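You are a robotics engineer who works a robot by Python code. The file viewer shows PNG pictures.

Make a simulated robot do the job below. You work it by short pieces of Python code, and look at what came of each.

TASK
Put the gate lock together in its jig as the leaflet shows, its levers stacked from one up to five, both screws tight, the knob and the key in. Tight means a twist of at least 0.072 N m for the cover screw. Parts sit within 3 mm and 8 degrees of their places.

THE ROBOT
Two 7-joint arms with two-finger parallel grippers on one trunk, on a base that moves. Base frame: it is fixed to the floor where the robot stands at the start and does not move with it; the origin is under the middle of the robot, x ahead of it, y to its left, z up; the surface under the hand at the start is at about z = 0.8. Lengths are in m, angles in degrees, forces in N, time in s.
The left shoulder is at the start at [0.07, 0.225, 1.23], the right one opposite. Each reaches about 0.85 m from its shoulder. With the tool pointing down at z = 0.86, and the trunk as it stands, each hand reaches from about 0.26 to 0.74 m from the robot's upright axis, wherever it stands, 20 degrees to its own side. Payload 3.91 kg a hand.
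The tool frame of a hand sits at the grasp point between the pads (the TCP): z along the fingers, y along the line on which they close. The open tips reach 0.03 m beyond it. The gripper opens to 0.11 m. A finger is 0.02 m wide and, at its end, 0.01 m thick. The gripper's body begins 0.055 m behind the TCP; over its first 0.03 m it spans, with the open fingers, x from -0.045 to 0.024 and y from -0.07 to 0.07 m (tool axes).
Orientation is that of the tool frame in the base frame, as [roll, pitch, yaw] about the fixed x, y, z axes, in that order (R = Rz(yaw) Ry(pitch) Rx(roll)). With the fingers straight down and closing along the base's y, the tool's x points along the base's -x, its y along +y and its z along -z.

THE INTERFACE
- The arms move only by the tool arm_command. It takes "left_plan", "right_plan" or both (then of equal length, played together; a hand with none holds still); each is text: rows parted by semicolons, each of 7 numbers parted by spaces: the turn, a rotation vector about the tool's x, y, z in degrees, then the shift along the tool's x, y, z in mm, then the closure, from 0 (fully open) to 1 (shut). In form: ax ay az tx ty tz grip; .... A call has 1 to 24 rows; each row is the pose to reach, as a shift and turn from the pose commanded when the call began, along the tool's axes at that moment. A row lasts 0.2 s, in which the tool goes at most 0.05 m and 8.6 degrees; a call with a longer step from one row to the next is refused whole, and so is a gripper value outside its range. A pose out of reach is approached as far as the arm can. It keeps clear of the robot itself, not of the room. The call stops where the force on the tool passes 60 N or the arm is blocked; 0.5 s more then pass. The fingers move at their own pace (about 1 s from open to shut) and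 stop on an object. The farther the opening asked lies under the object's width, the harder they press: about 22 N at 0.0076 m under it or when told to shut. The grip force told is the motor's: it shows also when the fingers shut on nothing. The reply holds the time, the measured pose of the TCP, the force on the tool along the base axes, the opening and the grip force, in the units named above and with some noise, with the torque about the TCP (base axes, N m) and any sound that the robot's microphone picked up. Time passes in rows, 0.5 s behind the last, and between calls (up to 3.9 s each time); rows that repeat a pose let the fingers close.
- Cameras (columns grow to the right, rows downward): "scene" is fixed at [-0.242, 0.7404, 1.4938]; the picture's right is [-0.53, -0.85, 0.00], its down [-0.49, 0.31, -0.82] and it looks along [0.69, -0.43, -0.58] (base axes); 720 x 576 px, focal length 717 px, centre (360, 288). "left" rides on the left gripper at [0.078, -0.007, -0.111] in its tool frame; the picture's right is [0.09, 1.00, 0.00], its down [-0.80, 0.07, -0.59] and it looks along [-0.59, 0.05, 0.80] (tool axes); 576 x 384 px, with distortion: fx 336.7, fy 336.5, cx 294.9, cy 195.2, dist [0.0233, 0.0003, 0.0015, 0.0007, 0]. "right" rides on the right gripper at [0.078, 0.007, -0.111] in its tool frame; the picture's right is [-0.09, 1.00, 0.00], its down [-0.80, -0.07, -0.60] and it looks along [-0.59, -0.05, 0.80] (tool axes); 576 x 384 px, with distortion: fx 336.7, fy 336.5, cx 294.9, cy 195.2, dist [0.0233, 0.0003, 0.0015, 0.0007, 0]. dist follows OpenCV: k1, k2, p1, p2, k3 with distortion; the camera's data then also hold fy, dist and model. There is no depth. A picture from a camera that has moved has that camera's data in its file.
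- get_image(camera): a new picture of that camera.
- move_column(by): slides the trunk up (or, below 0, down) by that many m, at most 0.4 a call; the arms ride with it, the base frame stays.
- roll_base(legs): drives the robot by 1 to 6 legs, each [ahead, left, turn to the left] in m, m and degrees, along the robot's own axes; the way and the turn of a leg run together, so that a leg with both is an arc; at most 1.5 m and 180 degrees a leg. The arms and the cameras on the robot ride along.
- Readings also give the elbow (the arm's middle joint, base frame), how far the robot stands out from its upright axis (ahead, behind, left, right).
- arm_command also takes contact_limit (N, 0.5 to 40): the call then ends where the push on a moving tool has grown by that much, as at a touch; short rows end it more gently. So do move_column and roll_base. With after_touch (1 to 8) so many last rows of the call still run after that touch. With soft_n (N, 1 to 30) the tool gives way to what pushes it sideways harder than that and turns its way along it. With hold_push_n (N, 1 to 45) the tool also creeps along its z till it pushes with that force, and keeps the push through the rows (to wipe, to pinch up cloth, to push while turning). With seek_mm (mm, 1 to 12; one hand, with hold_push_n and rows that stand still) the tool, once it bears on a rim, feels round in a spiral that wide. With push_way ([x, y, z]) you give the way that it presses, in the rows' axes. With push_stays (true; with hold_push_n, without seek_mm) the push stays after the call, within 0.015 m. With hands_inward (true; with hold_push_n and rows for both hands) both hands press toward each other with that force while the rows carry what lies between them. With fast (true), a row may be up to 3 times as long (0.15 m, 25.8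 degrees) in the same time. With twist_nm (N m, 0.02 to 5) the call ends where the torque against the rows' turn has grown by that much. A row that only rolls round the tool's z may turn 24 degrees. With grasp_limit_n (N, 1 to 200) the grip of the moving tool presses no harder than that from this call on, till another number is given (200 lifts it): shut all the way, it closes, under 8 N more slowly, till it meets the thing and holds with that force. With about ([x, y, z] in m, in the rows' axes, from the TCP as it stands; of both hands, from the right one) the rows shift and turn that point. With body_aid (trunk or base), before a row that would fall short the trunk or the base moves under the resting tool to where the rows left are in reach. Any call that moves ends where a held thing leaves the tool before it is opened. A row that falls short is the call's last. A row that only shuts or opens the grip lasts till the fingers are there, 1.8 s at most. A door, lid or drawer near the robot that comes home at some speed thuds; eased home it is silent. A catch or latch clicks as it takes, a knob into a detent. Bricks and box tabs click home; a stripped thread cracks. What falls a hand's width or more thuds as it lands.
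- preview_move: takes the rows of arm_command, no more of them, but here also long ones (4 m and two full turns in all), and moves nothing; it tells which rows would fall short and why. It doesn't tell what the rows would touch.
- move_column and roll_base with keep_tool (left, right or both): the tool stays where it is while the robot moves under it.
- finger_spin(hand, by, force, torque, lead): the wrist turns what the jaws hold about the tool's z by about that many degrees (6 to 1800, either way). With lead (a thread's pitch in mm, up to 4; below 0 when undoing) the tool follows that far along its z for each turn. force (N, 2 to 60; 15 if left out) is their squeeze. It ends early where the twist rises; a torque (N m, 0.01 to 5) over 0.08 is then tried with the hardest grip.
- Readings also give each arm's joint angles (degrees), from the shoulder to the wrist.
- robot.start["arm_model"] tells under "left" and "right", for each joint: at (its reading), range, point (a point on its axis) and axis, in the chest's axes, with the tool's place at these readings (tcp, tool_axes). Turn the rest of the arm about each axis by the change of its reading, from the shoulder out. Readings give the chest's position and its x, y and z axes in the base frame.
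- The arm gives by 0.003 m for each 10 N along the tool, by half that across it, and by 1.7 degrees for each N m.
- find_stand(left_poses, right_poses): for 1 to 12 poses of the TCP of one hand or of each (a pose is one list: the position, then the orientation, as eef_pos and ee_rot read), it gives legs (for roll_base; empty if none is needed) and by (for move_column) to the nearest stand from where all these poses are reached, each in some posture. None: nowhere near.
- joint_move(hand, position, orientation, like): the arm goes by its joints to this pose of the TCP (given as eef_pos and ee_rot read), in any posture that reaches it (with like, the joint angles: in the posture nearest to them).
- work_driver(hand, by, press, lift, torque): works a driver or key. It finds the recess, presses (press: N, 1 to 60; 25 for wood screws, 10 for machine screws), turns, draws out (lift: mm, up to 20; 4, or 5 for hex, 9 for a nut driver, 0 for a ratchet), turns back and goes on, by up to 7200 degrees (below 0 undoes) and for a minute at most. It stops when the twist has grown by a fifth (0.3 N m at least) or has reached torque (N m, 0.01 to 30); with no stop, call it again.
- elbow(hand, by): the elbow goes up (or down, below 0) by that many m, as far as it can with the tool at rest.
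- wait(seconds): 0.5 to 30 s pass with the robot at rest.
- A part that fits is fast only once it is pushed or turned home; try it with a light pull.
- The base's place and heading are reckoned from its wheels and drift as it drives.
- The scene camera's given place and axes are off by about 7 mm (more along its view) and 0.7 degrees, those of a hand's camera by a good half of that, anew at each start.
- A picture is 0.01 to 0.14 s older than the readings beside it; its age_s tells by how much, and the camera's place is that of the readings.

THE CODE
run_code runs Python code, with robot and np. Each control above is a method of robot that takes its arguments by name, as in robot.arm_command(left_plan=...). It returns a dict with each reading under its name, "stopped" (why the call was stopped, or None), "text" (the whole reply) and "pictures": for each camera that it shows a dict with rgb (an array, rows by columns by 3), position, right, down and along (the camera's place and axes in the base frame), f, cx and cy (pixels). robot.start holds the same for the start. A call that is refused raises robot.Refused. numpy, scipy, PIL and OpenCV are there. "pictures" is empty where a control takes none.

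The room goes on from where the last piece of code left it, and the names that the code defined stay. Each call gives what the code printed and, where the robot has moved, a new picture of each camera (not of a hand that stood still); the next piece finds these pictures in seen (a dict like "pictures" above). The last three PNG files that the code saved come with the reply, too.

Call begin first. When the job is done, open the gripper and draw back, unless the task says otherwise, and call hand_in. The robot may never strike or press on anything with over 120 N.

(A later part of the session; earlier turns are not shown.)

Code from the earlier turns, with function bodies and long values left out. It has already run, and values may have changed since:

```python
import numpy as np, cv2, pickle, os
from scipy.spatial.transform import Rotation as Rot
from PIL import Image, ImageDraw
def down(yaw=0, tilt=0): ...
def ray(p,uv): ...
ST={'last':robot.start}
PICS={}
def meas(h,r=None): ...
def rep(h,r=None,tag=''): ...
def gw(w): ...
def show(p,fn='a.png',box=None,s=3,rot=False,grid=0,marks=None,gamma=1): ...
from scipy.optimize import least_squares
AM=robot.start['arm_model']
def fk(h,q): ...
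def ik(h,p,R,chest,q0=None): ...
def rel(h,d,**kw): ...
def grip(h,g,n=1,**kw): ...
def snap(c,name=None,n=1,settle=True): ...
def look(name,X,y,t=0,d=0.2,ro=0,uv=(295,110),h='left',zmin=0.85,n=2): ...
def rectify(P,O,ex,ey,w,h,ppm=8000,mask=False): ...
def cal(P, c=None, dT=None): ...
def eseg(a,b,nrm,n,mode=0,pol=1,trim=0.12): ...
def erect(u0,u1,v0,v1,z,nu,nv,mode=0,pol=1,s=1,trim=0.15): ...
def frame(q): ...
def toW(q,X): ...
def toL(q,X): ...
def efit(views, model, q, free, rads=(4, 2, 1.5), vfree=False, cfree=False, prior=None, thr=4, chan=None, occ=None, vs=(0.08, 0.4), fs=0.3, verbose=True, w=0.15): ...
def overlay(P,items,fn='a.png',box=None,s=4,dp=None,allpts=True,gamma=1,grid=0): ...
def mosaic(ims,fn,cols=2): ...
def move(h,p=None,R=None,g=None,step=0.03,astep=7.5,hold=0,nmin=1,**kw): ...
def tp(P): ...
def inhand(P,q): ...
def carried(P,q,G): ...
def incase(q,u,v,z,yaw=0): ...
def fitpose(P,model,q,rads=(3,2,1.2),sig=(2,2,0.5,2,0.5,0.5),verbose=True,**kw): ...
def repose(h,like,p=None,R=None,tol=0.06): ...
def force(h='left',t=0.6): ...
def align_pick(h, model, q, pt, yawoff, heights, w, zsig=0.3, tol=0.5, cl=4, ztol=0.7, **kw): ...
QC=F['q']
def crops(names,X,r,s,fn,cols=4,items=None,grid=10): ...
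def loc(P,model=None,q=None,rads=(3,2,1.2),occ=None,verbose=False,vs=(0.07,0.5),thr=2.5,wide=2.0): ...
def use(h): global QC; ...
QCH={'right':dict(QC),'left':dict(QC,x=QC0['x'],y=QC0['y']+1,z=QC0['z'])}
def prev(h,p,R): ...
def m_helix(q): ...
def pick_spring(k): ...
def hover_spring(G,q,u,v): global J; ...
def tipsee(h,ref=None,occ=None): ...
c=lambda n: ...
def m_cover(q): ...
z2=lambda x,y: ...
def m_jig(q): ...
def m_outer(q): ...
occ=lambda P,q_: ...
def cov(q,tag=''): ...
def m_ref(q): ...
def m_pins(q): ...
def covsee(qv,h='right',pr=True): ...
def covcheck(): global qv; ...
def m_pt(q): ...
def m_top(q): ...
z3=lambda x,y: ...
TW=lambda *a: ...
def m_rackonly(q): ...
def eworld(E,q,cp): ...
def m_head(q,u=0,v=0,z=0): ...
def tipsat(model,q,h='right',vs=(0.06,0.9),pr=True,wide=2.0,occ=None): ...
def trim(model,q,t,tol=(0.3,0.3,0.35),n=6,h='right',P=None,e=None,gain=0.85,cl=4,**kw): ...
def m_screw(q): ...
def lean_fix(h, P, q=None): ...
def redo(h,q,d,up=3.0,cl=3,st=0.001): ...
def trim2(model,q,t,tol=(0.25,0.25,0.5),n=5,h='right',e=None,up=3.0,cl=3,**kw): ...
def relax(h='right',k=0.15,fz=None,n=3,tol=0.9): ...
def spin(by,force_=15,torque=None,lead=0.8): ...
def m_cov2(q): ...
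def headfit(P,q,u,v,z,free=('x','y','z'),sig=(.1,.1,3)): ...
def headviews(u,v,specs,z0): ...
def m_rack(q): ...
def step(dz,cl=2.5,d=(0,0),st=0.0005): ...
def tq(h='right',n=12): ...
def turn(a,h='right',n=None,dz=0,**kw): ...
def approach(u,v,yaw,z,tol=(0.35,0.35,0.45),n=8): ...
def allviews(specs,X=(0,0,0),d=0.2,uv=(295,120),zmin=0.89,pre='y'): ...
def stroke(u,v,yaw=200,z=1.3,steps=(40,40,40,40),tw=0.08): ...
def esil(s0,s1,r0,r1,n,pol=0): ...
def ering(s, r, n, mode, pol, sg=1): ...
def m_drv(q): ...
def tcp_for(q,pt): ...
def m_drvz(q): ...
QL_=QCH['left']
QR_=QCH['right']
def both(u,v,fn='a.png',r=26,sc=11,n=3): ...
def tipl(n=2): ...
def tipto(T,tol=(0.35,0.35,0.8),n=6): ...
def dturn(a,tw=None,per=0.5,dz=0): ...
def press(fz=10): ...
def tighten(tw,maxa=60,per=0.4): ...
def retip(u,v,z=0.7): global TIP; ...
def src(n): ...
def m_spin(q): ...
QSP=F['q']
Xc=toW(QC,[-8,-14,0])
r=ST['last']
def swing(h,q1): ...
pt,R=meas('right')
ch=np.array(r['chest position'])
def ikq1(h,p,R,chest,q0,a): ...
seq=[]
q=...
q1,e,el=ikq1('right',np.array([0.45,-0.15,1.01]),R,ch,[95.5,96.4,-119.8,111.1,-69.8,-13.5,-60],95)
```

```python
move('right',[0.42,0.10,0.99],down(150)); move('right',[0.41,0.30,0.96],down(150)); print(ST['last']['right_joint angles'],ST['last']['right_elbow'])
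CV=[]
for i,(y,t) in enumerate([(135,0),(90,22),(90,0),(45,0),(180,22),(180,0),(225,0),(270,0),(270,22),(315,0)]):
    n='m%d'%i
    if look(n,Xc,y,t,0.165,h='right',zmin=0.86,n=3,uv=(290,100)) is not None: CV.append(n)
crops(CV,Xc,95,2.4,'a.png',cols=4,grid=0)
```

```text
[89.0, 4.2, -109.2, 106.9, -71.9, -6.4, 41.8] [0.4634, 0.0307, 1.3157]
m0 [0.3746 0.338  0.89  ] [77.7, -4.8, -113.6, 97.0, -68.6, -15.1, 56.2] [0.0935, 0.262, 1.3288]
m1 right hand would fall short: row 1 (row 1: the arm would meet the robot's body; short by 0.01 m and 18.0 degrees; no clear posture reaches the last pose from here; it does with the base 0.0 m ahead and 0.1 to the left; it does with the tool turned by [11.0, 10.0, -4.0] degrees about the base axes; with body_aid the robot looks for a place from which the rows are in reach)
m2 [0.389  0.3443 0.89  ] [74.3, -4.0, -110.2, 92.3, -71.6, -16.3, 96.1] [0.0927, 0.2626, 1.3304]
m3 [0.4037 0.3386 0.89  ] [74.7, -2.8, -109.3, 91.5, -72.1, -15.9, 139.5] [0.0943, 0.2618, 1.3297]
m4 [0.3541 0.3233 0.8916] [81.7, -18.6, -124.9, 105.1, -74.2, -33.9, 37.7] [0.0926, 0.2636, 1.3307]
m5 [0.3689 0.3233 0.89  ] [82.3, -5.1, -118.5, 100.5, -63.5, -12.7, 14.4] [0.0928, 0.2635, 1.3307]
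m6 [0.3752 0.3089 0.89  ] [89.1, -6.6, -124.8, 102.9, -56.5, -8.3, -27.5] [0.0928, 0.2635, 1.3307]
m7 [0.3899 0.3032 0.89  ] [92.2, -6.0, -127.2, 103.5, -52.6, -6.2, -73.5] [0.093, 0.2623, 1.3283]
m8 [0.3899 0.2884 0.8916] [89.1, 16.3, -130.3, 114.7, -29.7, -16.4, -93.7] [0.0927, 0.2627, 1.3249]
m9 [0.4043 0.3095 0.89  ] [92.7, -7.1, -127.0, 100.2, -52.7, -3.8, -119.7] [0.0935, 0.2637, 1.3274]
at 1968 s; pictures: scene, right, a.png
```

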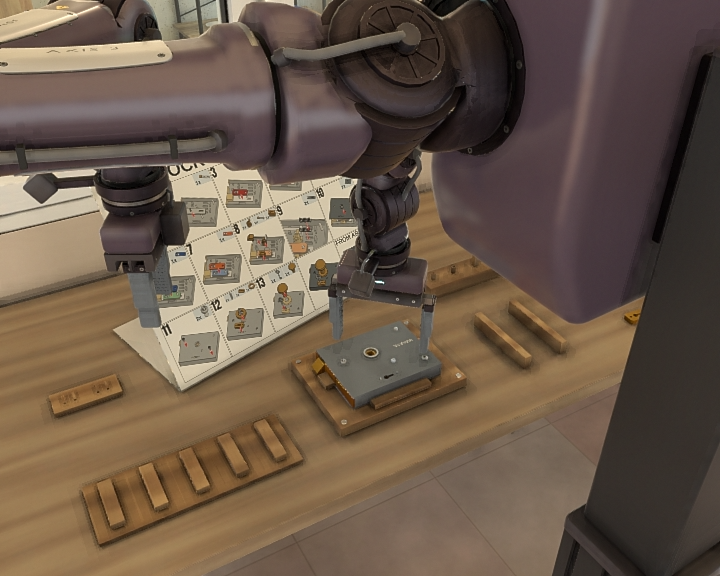

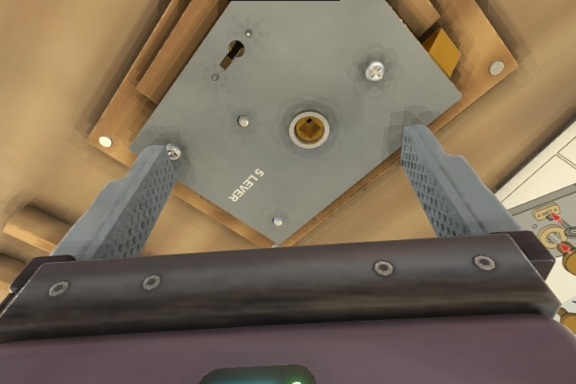

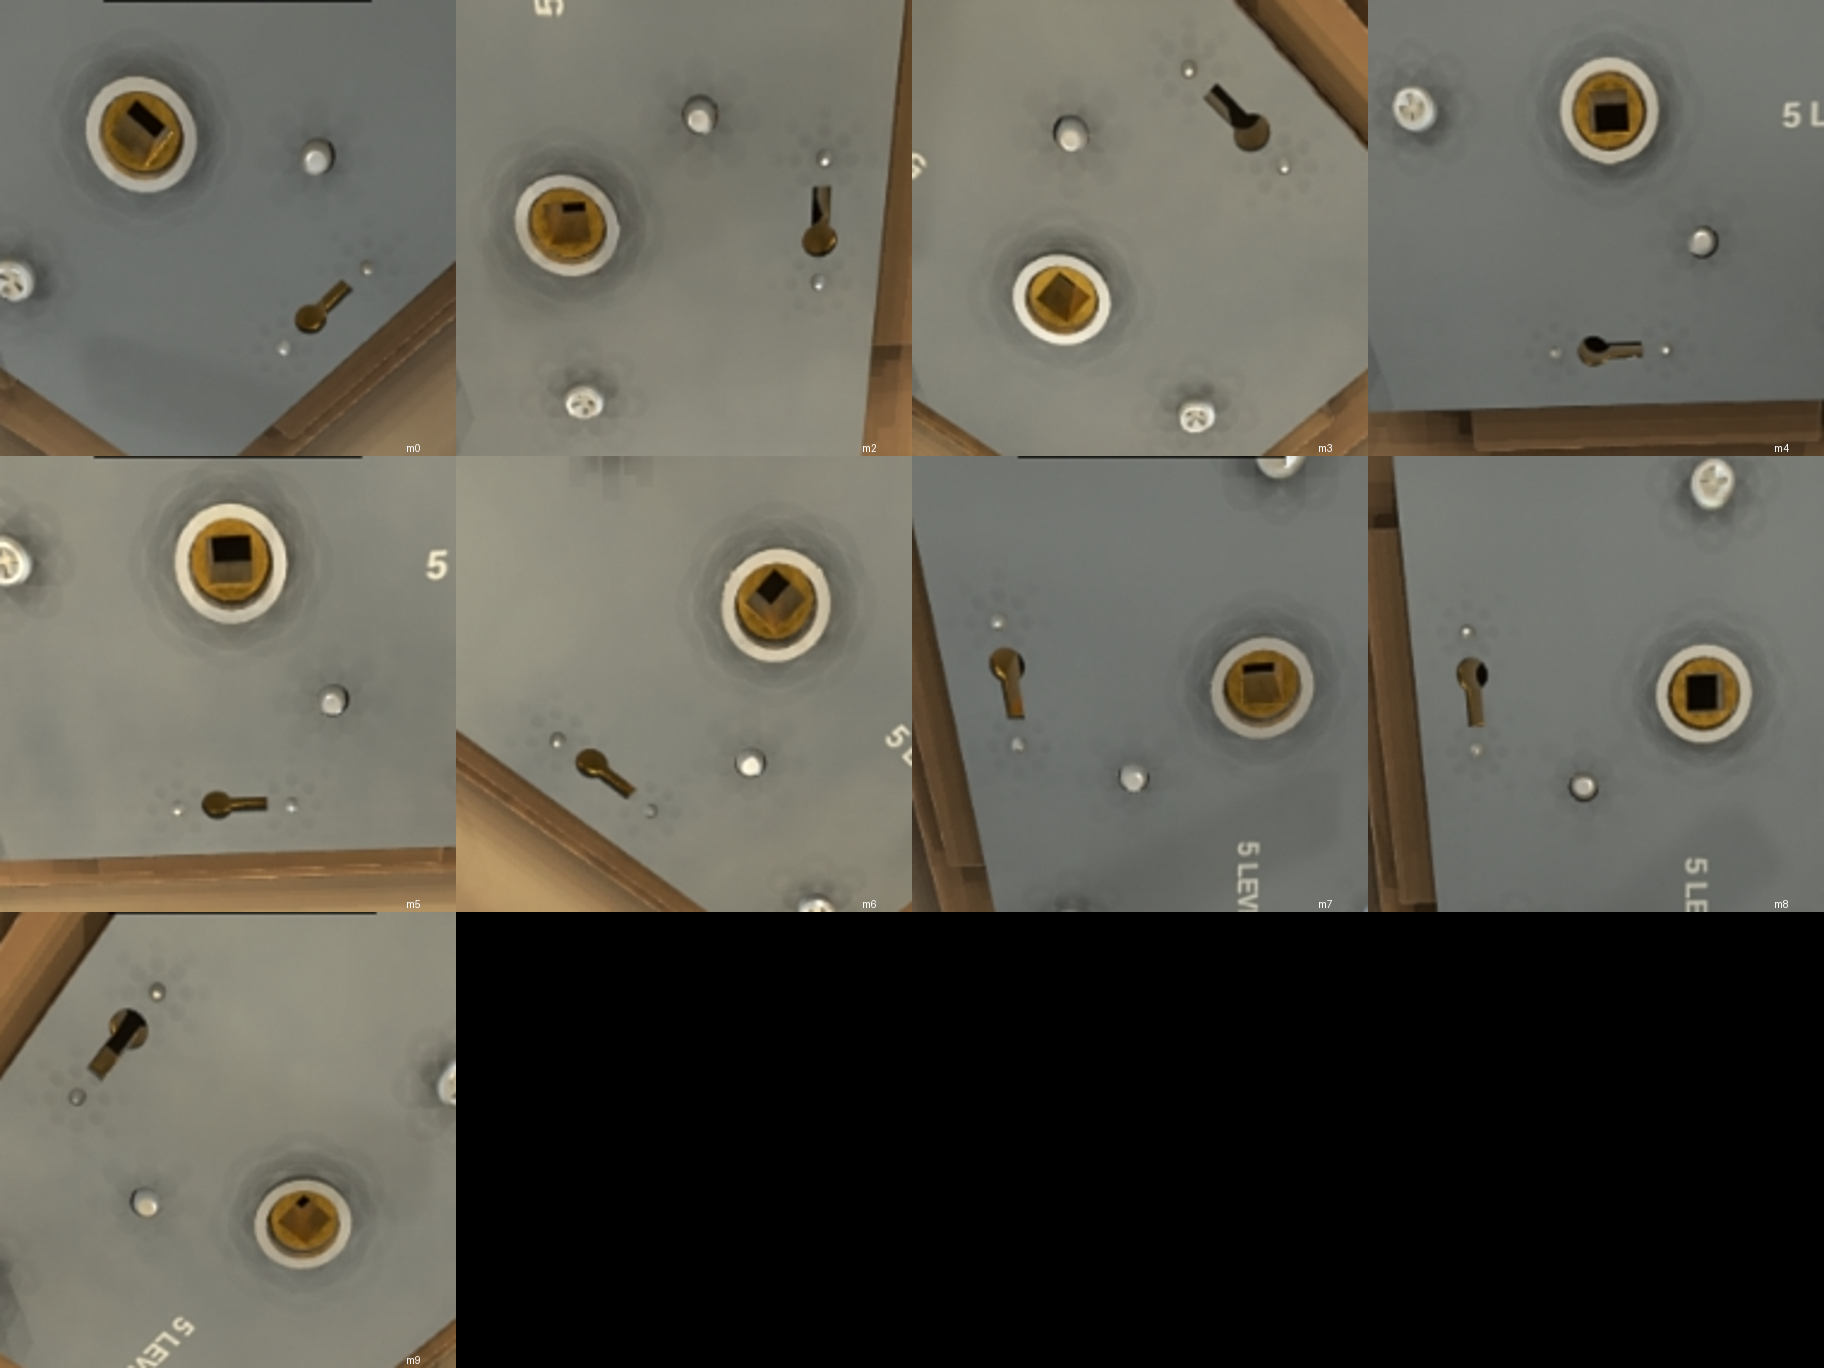

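```python
V=[PICS[n] for n in CV]
for P in V:
    F=loc(P,model=m_cov2,q=QC,vs=(0.07,0.8),wide=2.7); print(len(F['res']),'%.2f'%np.mean(F['res']<.5),P['dp'].round(2))
F=efit(V,m_cov2,dict(QC,rx=0.,ry=0.),['x','y','z','yaw'],(1.8,1.2),True,thr=2.5,vs=(0.07,0.6))
Qn=F['q']
for P,d in zip(V,F['dps']): P['dp']=d
print({k:round(Qn[k]-QC[k],2) for k in ('x','y','z','yaw')})
def m_sq(q): return erect(-q['a'],q['a'],-q['a'],q['a'],0,6,6,1,0,-1,.15)
qh=incase(dict(a=4.24),-5.7,10.3,-0.4,1.5); qh={k:float(v) for k,v in qh.items()}
for k in ('x','y','z','yaw'): qh[k]+=Qn[k]-QC[k]
F2=efit(V,m_sq,qh,['x','y','z','yaw','a'],(1.5,1.0),False,thr=2.5); qh=F2['q']
print('hole',toL(Qn,frame(qh)[0]),qh['yaw']-Qn['yaw'])
crops(CV,frame(qh)[0],26,9,'a.png',cols=3,items=[(m_sq,qh),(m_cov2,Qn)])
ims=[]
for n in CV:
    o,Rq=frame(Qn); im=rectify(cal(PICS[n]),toW(Qn,[-8,-42,0]),Rq[:,0],Rq[:,1],0.04,0.02,15000); ims.append(Image.fromarray(im))
mosaic(ims,'b.png',3)
```

```text
127 0.92 [-0.01  0.    0.06 -0.13 -0.18  0.03]
126 0.84 [-0.01 -0.    0.04 -0.11  0.51 -0.21]
126 0.85 [ 0.   -0.03  0.07  1.07  1.27 -0.31]
123 0.88 [ 0.04  0.01  0.05 -0.28  1.38  0.4 ]
122 0.92 [-0.01  0.01  0.02  0.11 -0.28  0.16]
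137 0.90 [ 0.02  0.01  0.1  -0.27 -0.03 -0.08]
128 0.94 [ 0.02  0.01  0.05 -0.27  0.52 -0.04]
121 0.91 [ 0.02 -0.01  0.06  0.45  0.4  -0.29]
137 0.88 [ 0.01 -0.01  0.06  0.66  0.7  -0.48]
n 1148 med 0.14 inl 0.9 x=402.96(0.21) y=314.71(0.21) z=837.31(0.21) yaw=-2.48(0.04) 
{'x': -0.17, 'y': -0.49, 'z': 0.05, 'yaw': -0.22}
n 206 med 0.19 inl 0.85 x=413.63(0.04) y=320.55(0.04) z=837.39(0.12) yaw=-1.15(0.86) a=4.25(0.03) 
hole [-6.2998 10.4096  0.0869] 1.3271638980032752
at 1968 s; pictures: a.png, b.png
```

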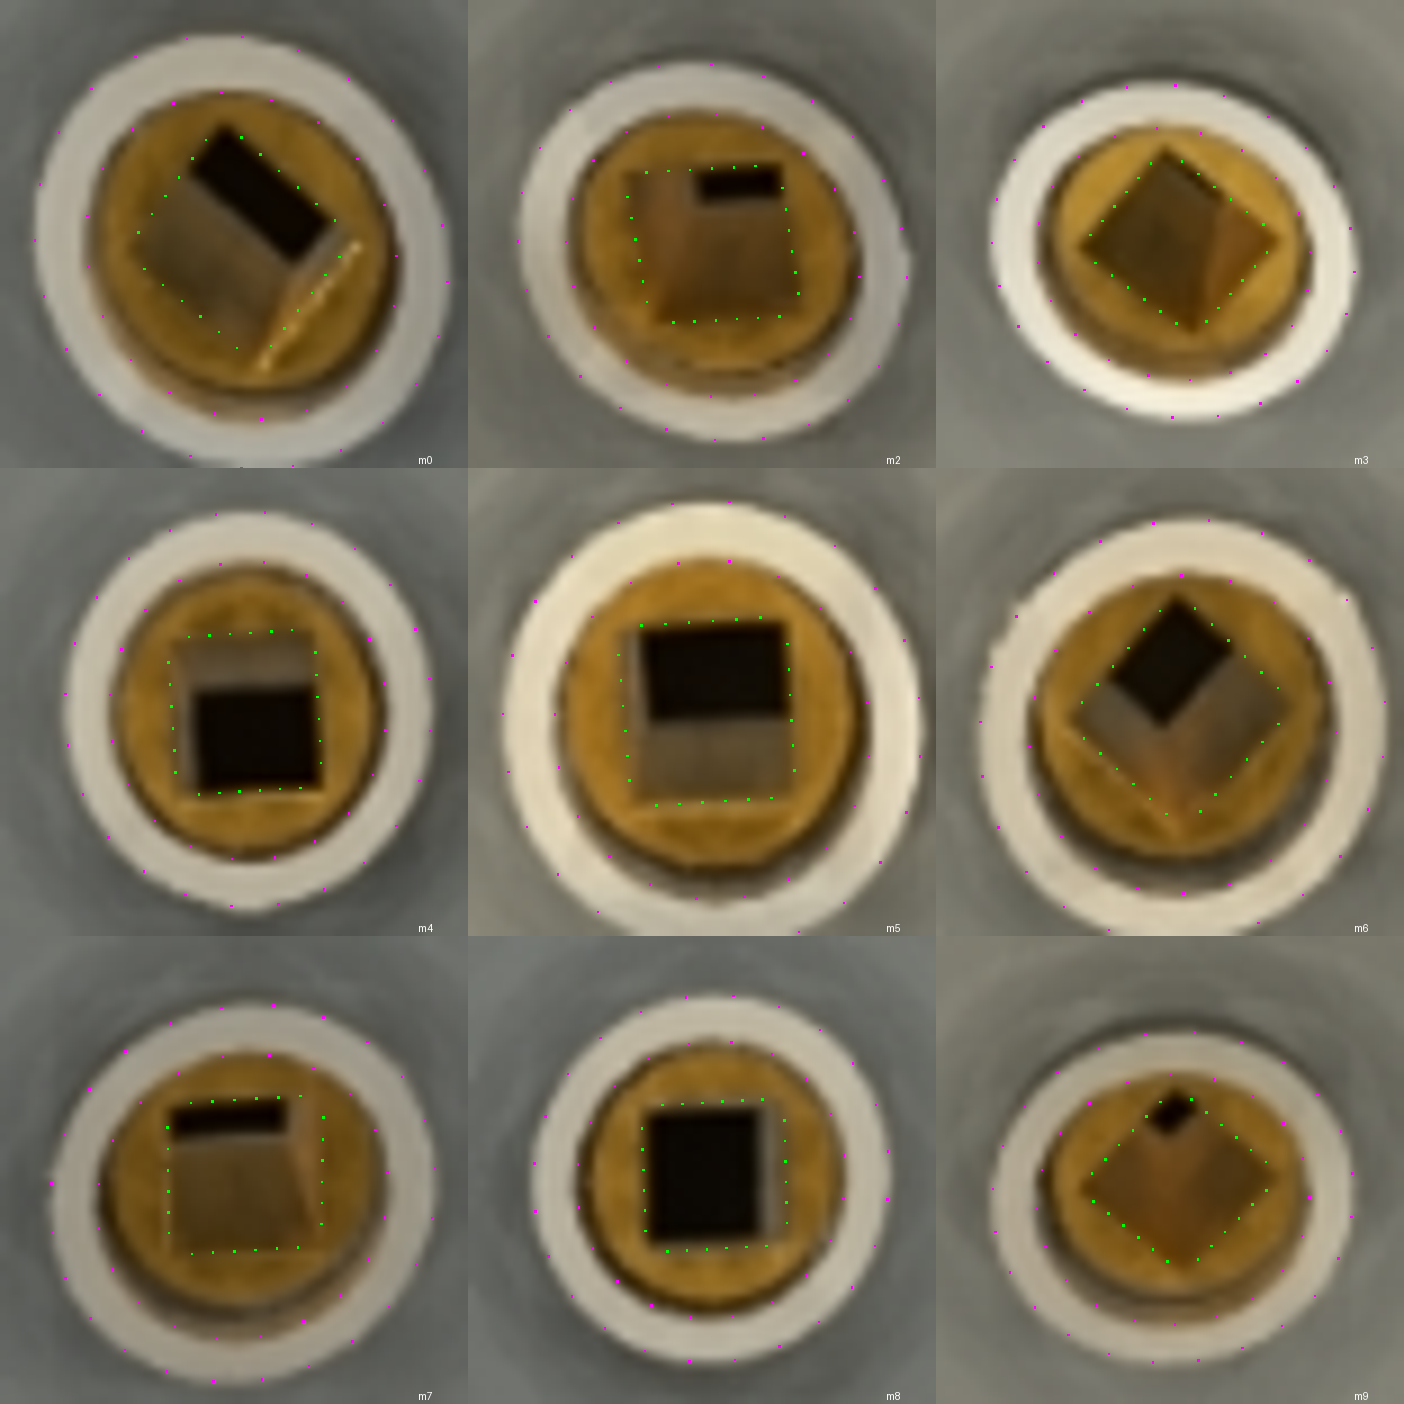

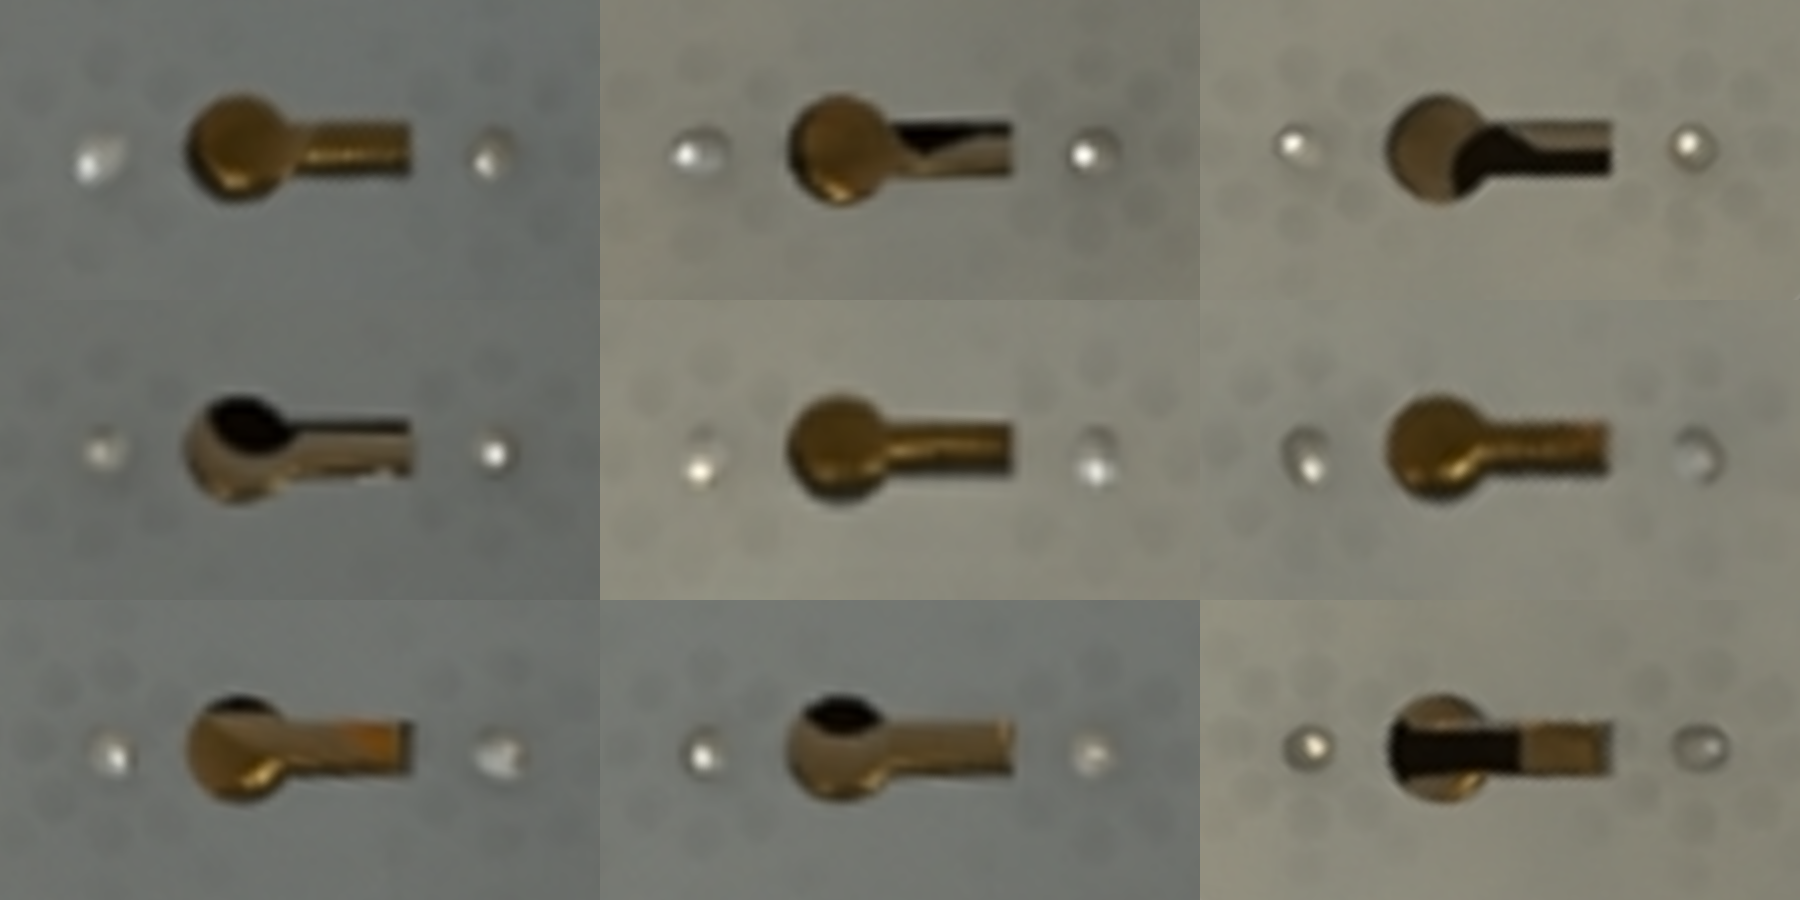

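```python
QCold=dict(QC)
for k in ('x','y','z','yaw'): QR_[k]=Qn[k]
use('right'); print(QC['x'],QC['y'],QC['yaw'],QCH['right'] is QR_)
HOLE=(-6.3,10.4,1.3)
def m_spinv(q):
    a,b,c=q['a'],q['b'],q['c']
    o=[erect(-a,a,-a,a,0,4,4,1,0,1,.2),eseg((-b,-b,-c),(-b,b,-c),(-1,0,0),4,1,0,.15)]
    for sv in (-1,1): o.append(eseg((-b,sv*b,-c-1),(-b,sv*b,-q['len']),(0,sv,0),12,1,0,.05))
    return np.vstack(o)
QSP.update(rx=0.,ry=0.)
move('right',[0.42,0.25,0.95],down(270),g=gw(0.035)); 
print(prev('right',[0.5318,0.0347,0.93],down(268)))
move('right',[0.50,0.08,0.95],down(268))
P,qs,ok=align_pick('right',m_spinv,QSP,(0,0,-14),270,[45,25,10],0.035,thr=2.5)
overlay(P,[(m_spinv,qs)],'a.png',(200,20,380,200),6)
```

```text
402.9616945806351 314.70706539125695 -2.47975300587128 True
every row is in reach
  tips [-0.98 -0.36 45.15] yaw 1.37 obj 531.0 34.9 854.8 -3.6 [ 0.5 -0.2  0.4]
  tips [-0.53  1.29 25.07] yaw -0.59 obj 531.2 34.7 854.8 -2.9 [ 0.2 -0.3 -0.2]
  tips [ 0.34  0.41 25.05] yaw -0.56 obj 530.8 34.9 854.8 -2.4 [-0.7  0.4  0.1]
  tips [-0.4   0.63  9.89] yaw -0.30 obj 531.6 34.7 854.8 -2.2 [-0.5 -0.6  0.1]
  tips [ 0.6  -0.28 10.16] yaw -0.00 obj 532.1 35.2 854.8 -2.0 [0.4 0.2 0.5]
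  tips [0.06 0.61 9.57] yaw 0.02 obj 532.7 35.2 854.8 -2.0 [-0.7 -0.2  0. ]
at 1978 s; pictures: scene, right, a.png
```

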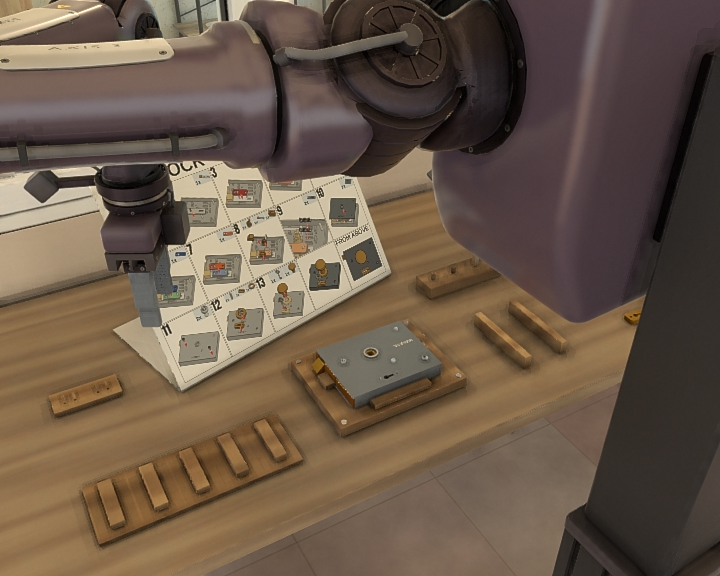

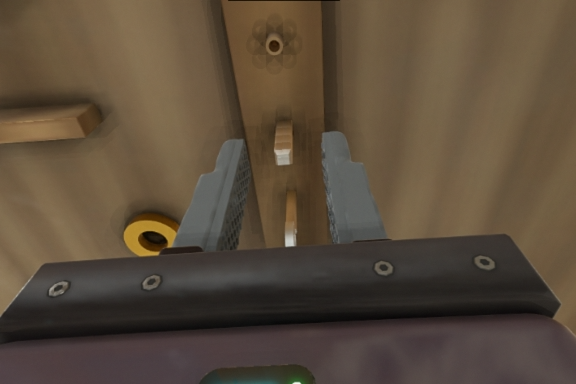

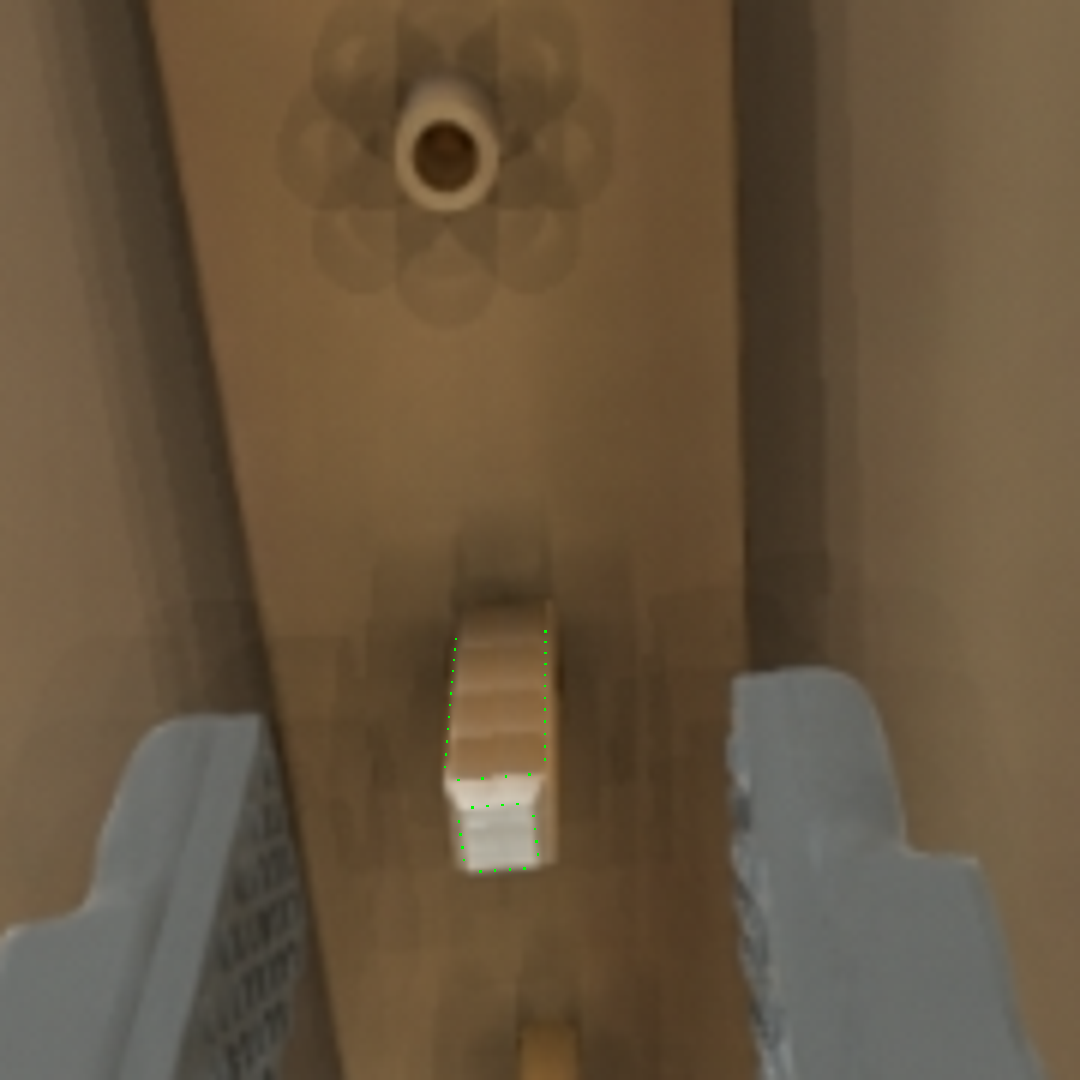

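```python
move('right',meas('right')[0]+[0,0,-0.0096],down(270-2.25),g=gw(0.02),step=0.003,hold=1,contact_limit=4)
qs=dict(QSP,x=qs['x'],y=qs['y'])
P,e,ok=trim(m_spinv,qs,(0,0,-14),tol=(0.6,0.25,1.0))
overlay(P,[(m_spinv,qs)],'a.png',(220,60,360,200),7)
G0=inhand(P,qs); print(G0[0]*1000,ok)
grip('right',gw(0.011)); rep('right'); grip('right',1.0); rep('right'); print(force('right',1))
P=snap('right','h',2); q1=fitpose(P,m_spinv,carried(P,qs,G0),sig=(1,1,.3,1,.5,.5),thr=2.5); G1=inhand(P,q1); print(G1[0]*1000)
overlay(P,[(m_spinv,q1)],'b.png',(220,60,360,200),7)
```

```text
tips [  1.17  -0.62 -13.25] lean [ 0.2006 -0.6246] n 27 0.81 [ 1.8 -1.4  0.8] [-0.2 -0.3 -0.4]
  tips [ -1.17   0.8  -15.7 ] lean [ 0.1891 -0.6188] n 44 0.98 [ 1.7  1.1 -0.5] [-0.1  0.1 -0.4]
  tips [  1.83  -1.32 -13.55] lean [ 0.1547 -0.573 ] n 33 0.64 [ 0.5 -0.9  0.7] [-0.9  0.   0.2]
  tips [ -1.45   0.74 -14.51] lean [ 0.1203 -0.6017] n 40 0.97 [0.8 0.2 0.1] [-1.1 -0.2 -0.2]
  tips [ -0.76   0.22 -13.84] lean [ 0.149  -0.6017] n 38 1.00 [ 1.1  0.4 -0.1] [-0.3  0.1 -0.2]
  tips [  0.63   0.11 -13.62] lean [ 0.1432 -0.6532] n 38 0.97 [1.2 0.2 0. ] [-0.3 -0.3  0.1]
  tips [ -0.2   -0.87 -13.56] lean [ 0.1547 -0.5501] n 34 0.97 [-0.2  0.6 -0. ] [1.2 0.3 0.1]
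[-0.2329  0.7416 16.4316] False
 right pos [0.5303, 0.036, 0.8719] rot [-179.3, 0.2, 87.6] F [-0.4, -1.0, 1.2] T [-0.02, 0.01, -0.04] w 0.0108 gf 0.0 stop None {}
 right pos [0.5304, 0.0359, 0.8719] rot [-179.3, 0.2, 87.6] F [0.5, 0.2, -0.1] T [-0.01, 0.0, 0.03] w 0.0069 gf 21.7 stop None {}
[-0.2  0.2 -0.4]
n 7 med 0.09 inl 0.71 x=531.88(0.40) y=35.45(0.25) z=855.33(0.30) yaw=-2.30(0.99) rx=-0.16(0.49) ry=-0.00(0.50) 
[-0.2163  0.9765 16.4344]
at 1990 s; pictures: scene, right, a.png, b.png
```

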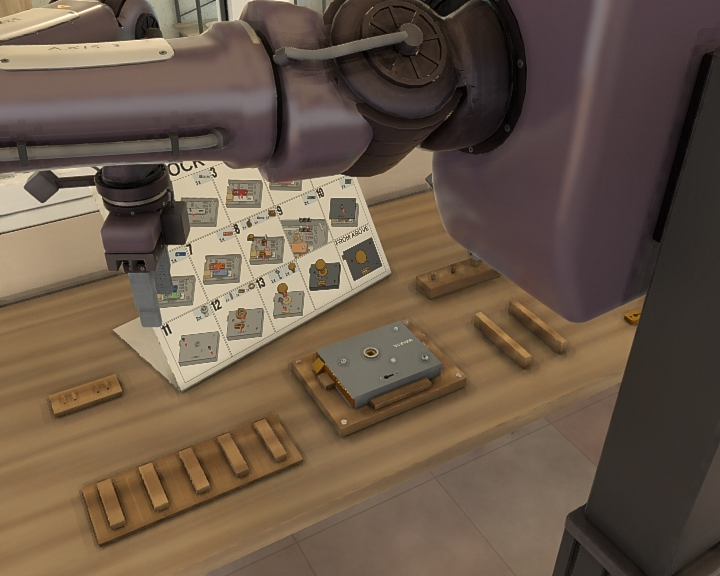

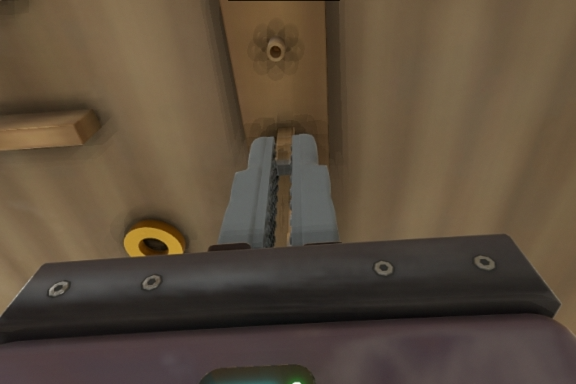

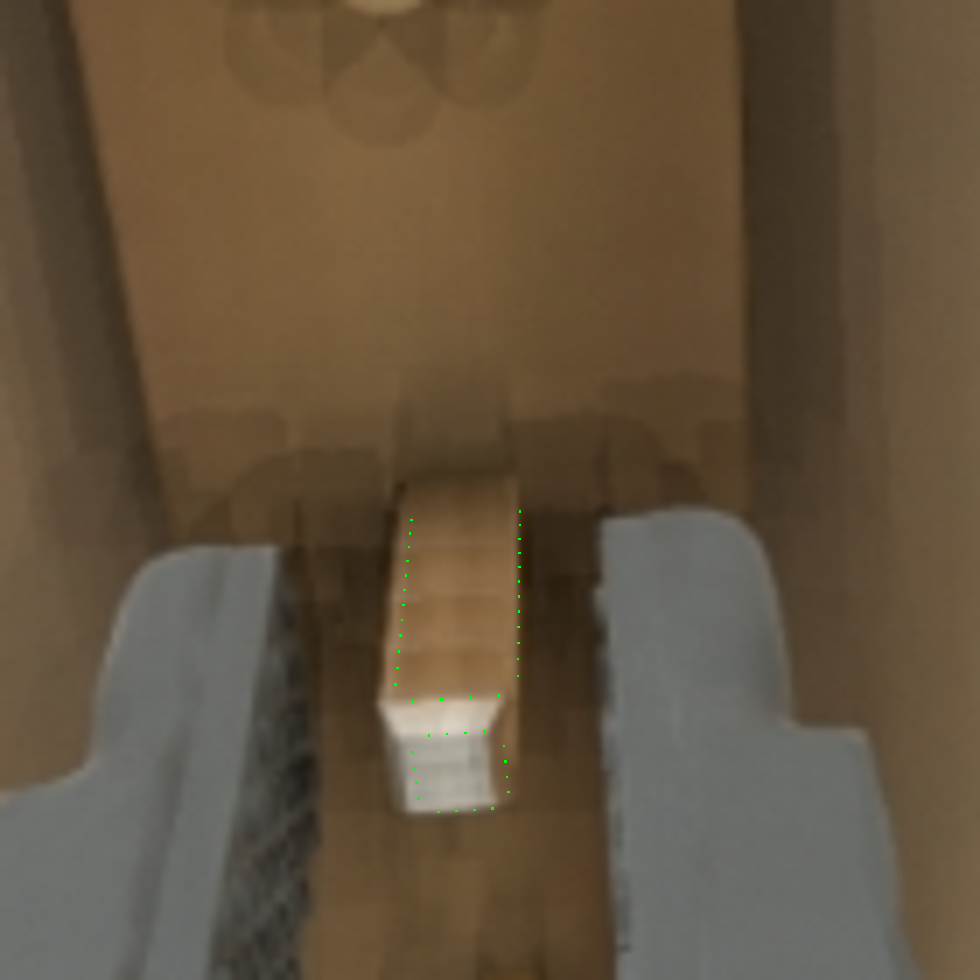

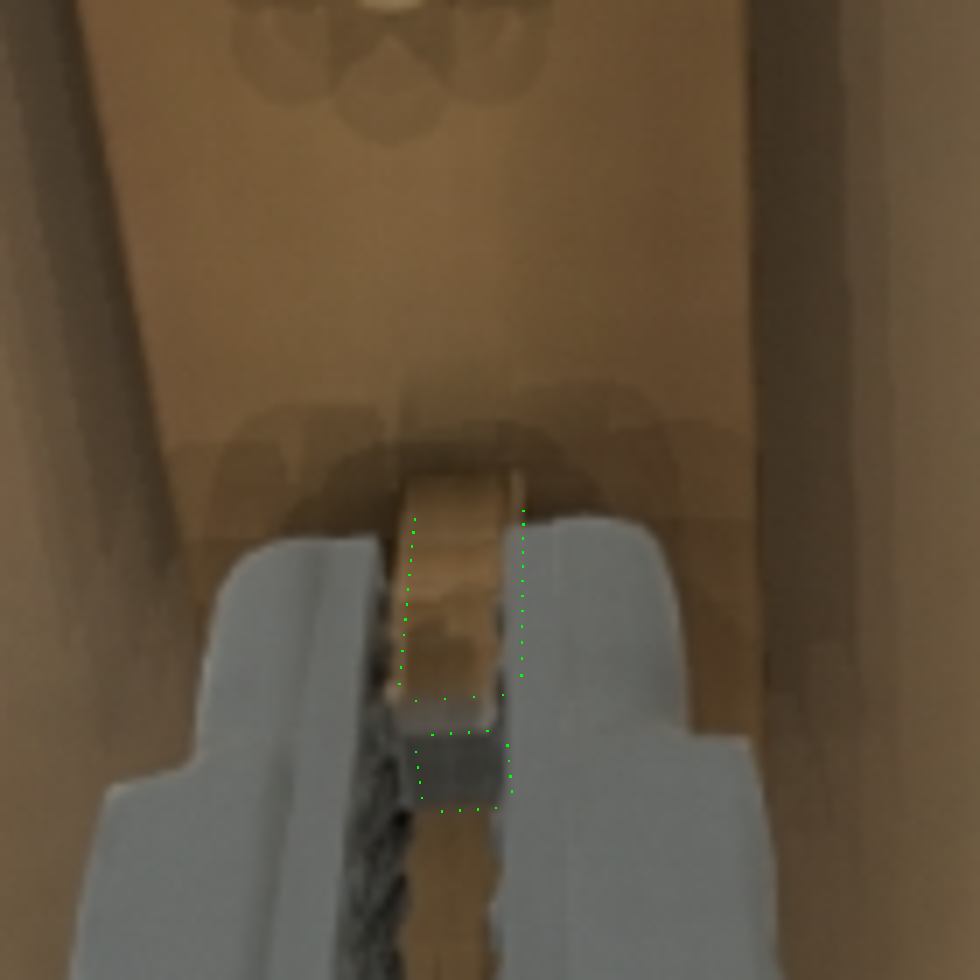

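```python
z0=meas('right')[0][2]
r=rel('right',[0,0,0.022],step=0.002,contact_limit=6); rep('right')
if not r['stopped']:
    rel('right',[0,0,0.04],step=0.01)
    move('right',[0.47,0.12,0.95],down(270-2.25))
    P=snap('right','sp1',4); show(P,'a.png',(240,70,330,190),9,grid=10); rep('right')
```

```text
right pos [0.5316, 0.0349, 0.8943] rot [-179.3, 0.2, 87.6] F [-0.6, 0.1, 0.5] T [0.05, 0.0, 0.0] w 0.0069 gf 22.0 stop None {}
 right pos [0.4708, 0.1194, 0.9489] rot [-179.9, 0.0, 87.6] F [-0.3, -1.1, 0.8] T [0.01, -0.02, -0.01] w 0.0069 gf 22.7 stop None {}
at 1995 s; pictures: scene, right, a.png
```

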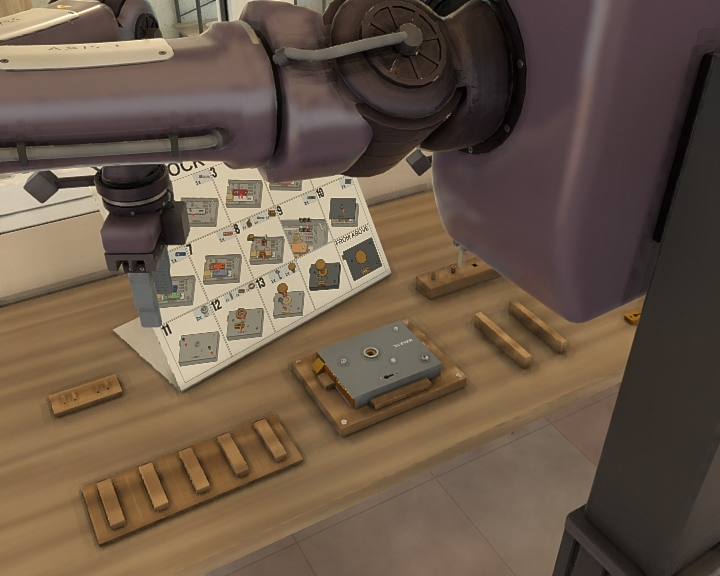

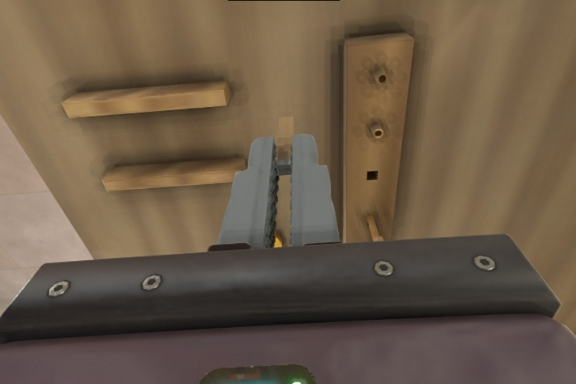

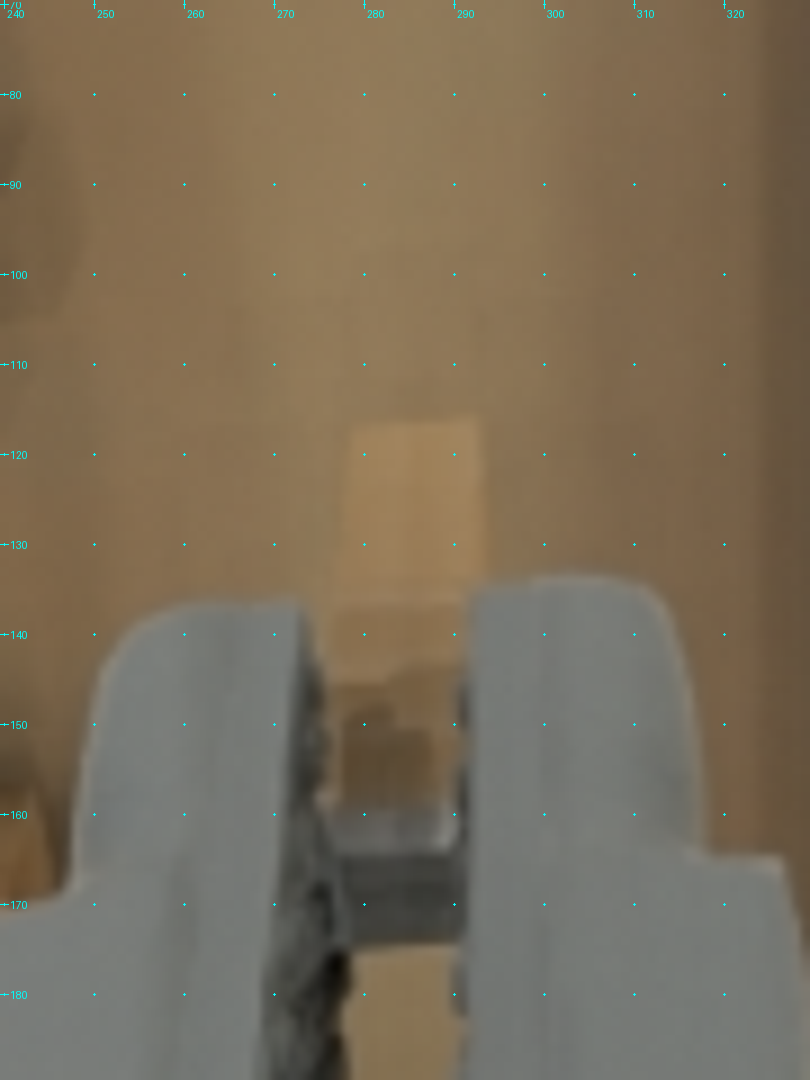

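```python
print(ST['last']['left_joint angles'],ST['last']['left_elbow'],meas('left')[0])
for p,R in [([0.38,0.52,1.0],down(270,-20)),([0.38,0.50,0.95],down(270,-52)),([0.38,0.46,0.91],down(275,-52))]:
    print(prev('left',p,R))
ch=np.array(ST['last']['chest position'])
for like in ([-9,48,28,120,55,-7,18],[-9,48,-28,120,-55,-7,18],[100,60,-130,120,-20,0,-100],[60,80,-100,120,-20,0,-100]):
    q1,e,el=ik('left',np.array([0.38,0.46,0.91]),down(275,-52),ch,like); print(q1.round(),round(e,2),el)
```

```text
[134.9, 83.1, -139.8, 131.0, -83.0, 0.3, 14.9] [0.2043, 0.7829, 1.3488] [0.4204 0.5953 1.0509]
every row is in reach
every row is in reach
every row is in reach
[ -1.  81. -46. 116. -28.  21.  23.] 0.0 [0.1743 0.7813 1.2683]
[-23.  73. -18. 115. -40.  19.  18.] 0.01 [0.1427 0.7721 1.2346]
[  8.  83. -57. 116. -26.  22.  24.] 0.0 [0.1807 0.7821 1.2742]
[  7.  82. -56. 116. -26.  22.  24.] 0.0 [0.1799 0.782  1.2736]
at 1995 s; pictures: scene
```

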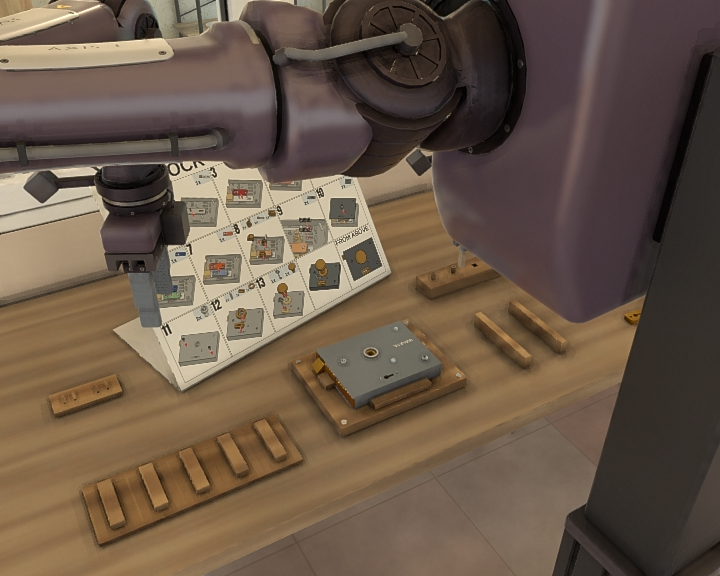

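```python
move('left',[0.38,0.54,1.0],down(270,-20),g=gw(0.11)); move('left',[0.38,0.52,0.95],down(275,-52)); move('left',[0.38,0.47,0.915],down(278,-52))
print(ST['last']['left_joint angles'],ST['last']['left_elbow'])
Pl=snap('left','tl',3)
F=loc(Pl,model=m_cov2,q=QL_,vs=(0.1,1.0),wide=3.4,verbose=True)
overlay(Pl,[(m_cov2,QL_)],'a.png',(150,20,450,200),5)
P=PICS['sp1']; p,R=tp(P); Q=cal(P)
for uv in [(285.5,116.5),(284,164.5),(284,159.5),(284,175)]:
    d=R.T@ray(Q,uv); o=R.T@(Q['position']-p)*1000
    print(uv,[ (x,(o+d*(x-o[0])/d[0]).round(2)) for x in (3.8,2.8,-3.2)])
```

```text
[87.3, 82.2, -145.7, 116.4, -8.5, 22.8, 30.5] [0.2118, 0.7815, 1.3182]
loc n 144 med 0.15 inl 0.89 [-0.04  0.   -0.03 -0.85  0.22 -0.46]
(285.5, 116.5) [(3.8, array([ 3.8 ,  0.37, 66.36])), (2.8, array([ 2.8 ,  0.23, 68.7 ])), (-3.2, array([-3.2 , -0.59, 82.73]))]
(284, 164.5) [(3.8, array([ 3.8 ,  0.57, 14.49])), (2.8, array([ 2.8 ,  0.43, 16.15])), (-3.2, array([-3.2 , -0.38, 26.11]))]
(284, 159.5) [(3.8, array([ 3.8 ,  0.48, 18.82])), (2.8, array([ 2.8 ,  0.34, 20.54])), (-3.2, array([-3.2 , -0.47, 30.83]))]
(284, 175) [(3.8, array([3.8 , 0.74, 6.03])), (2.8, array([2.8 , 0.6 , 7.58])), (-3.2, array([-3.2 , -0.19, 16.87]))]
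at 2000 s; pictures: scene, left, a.png
```

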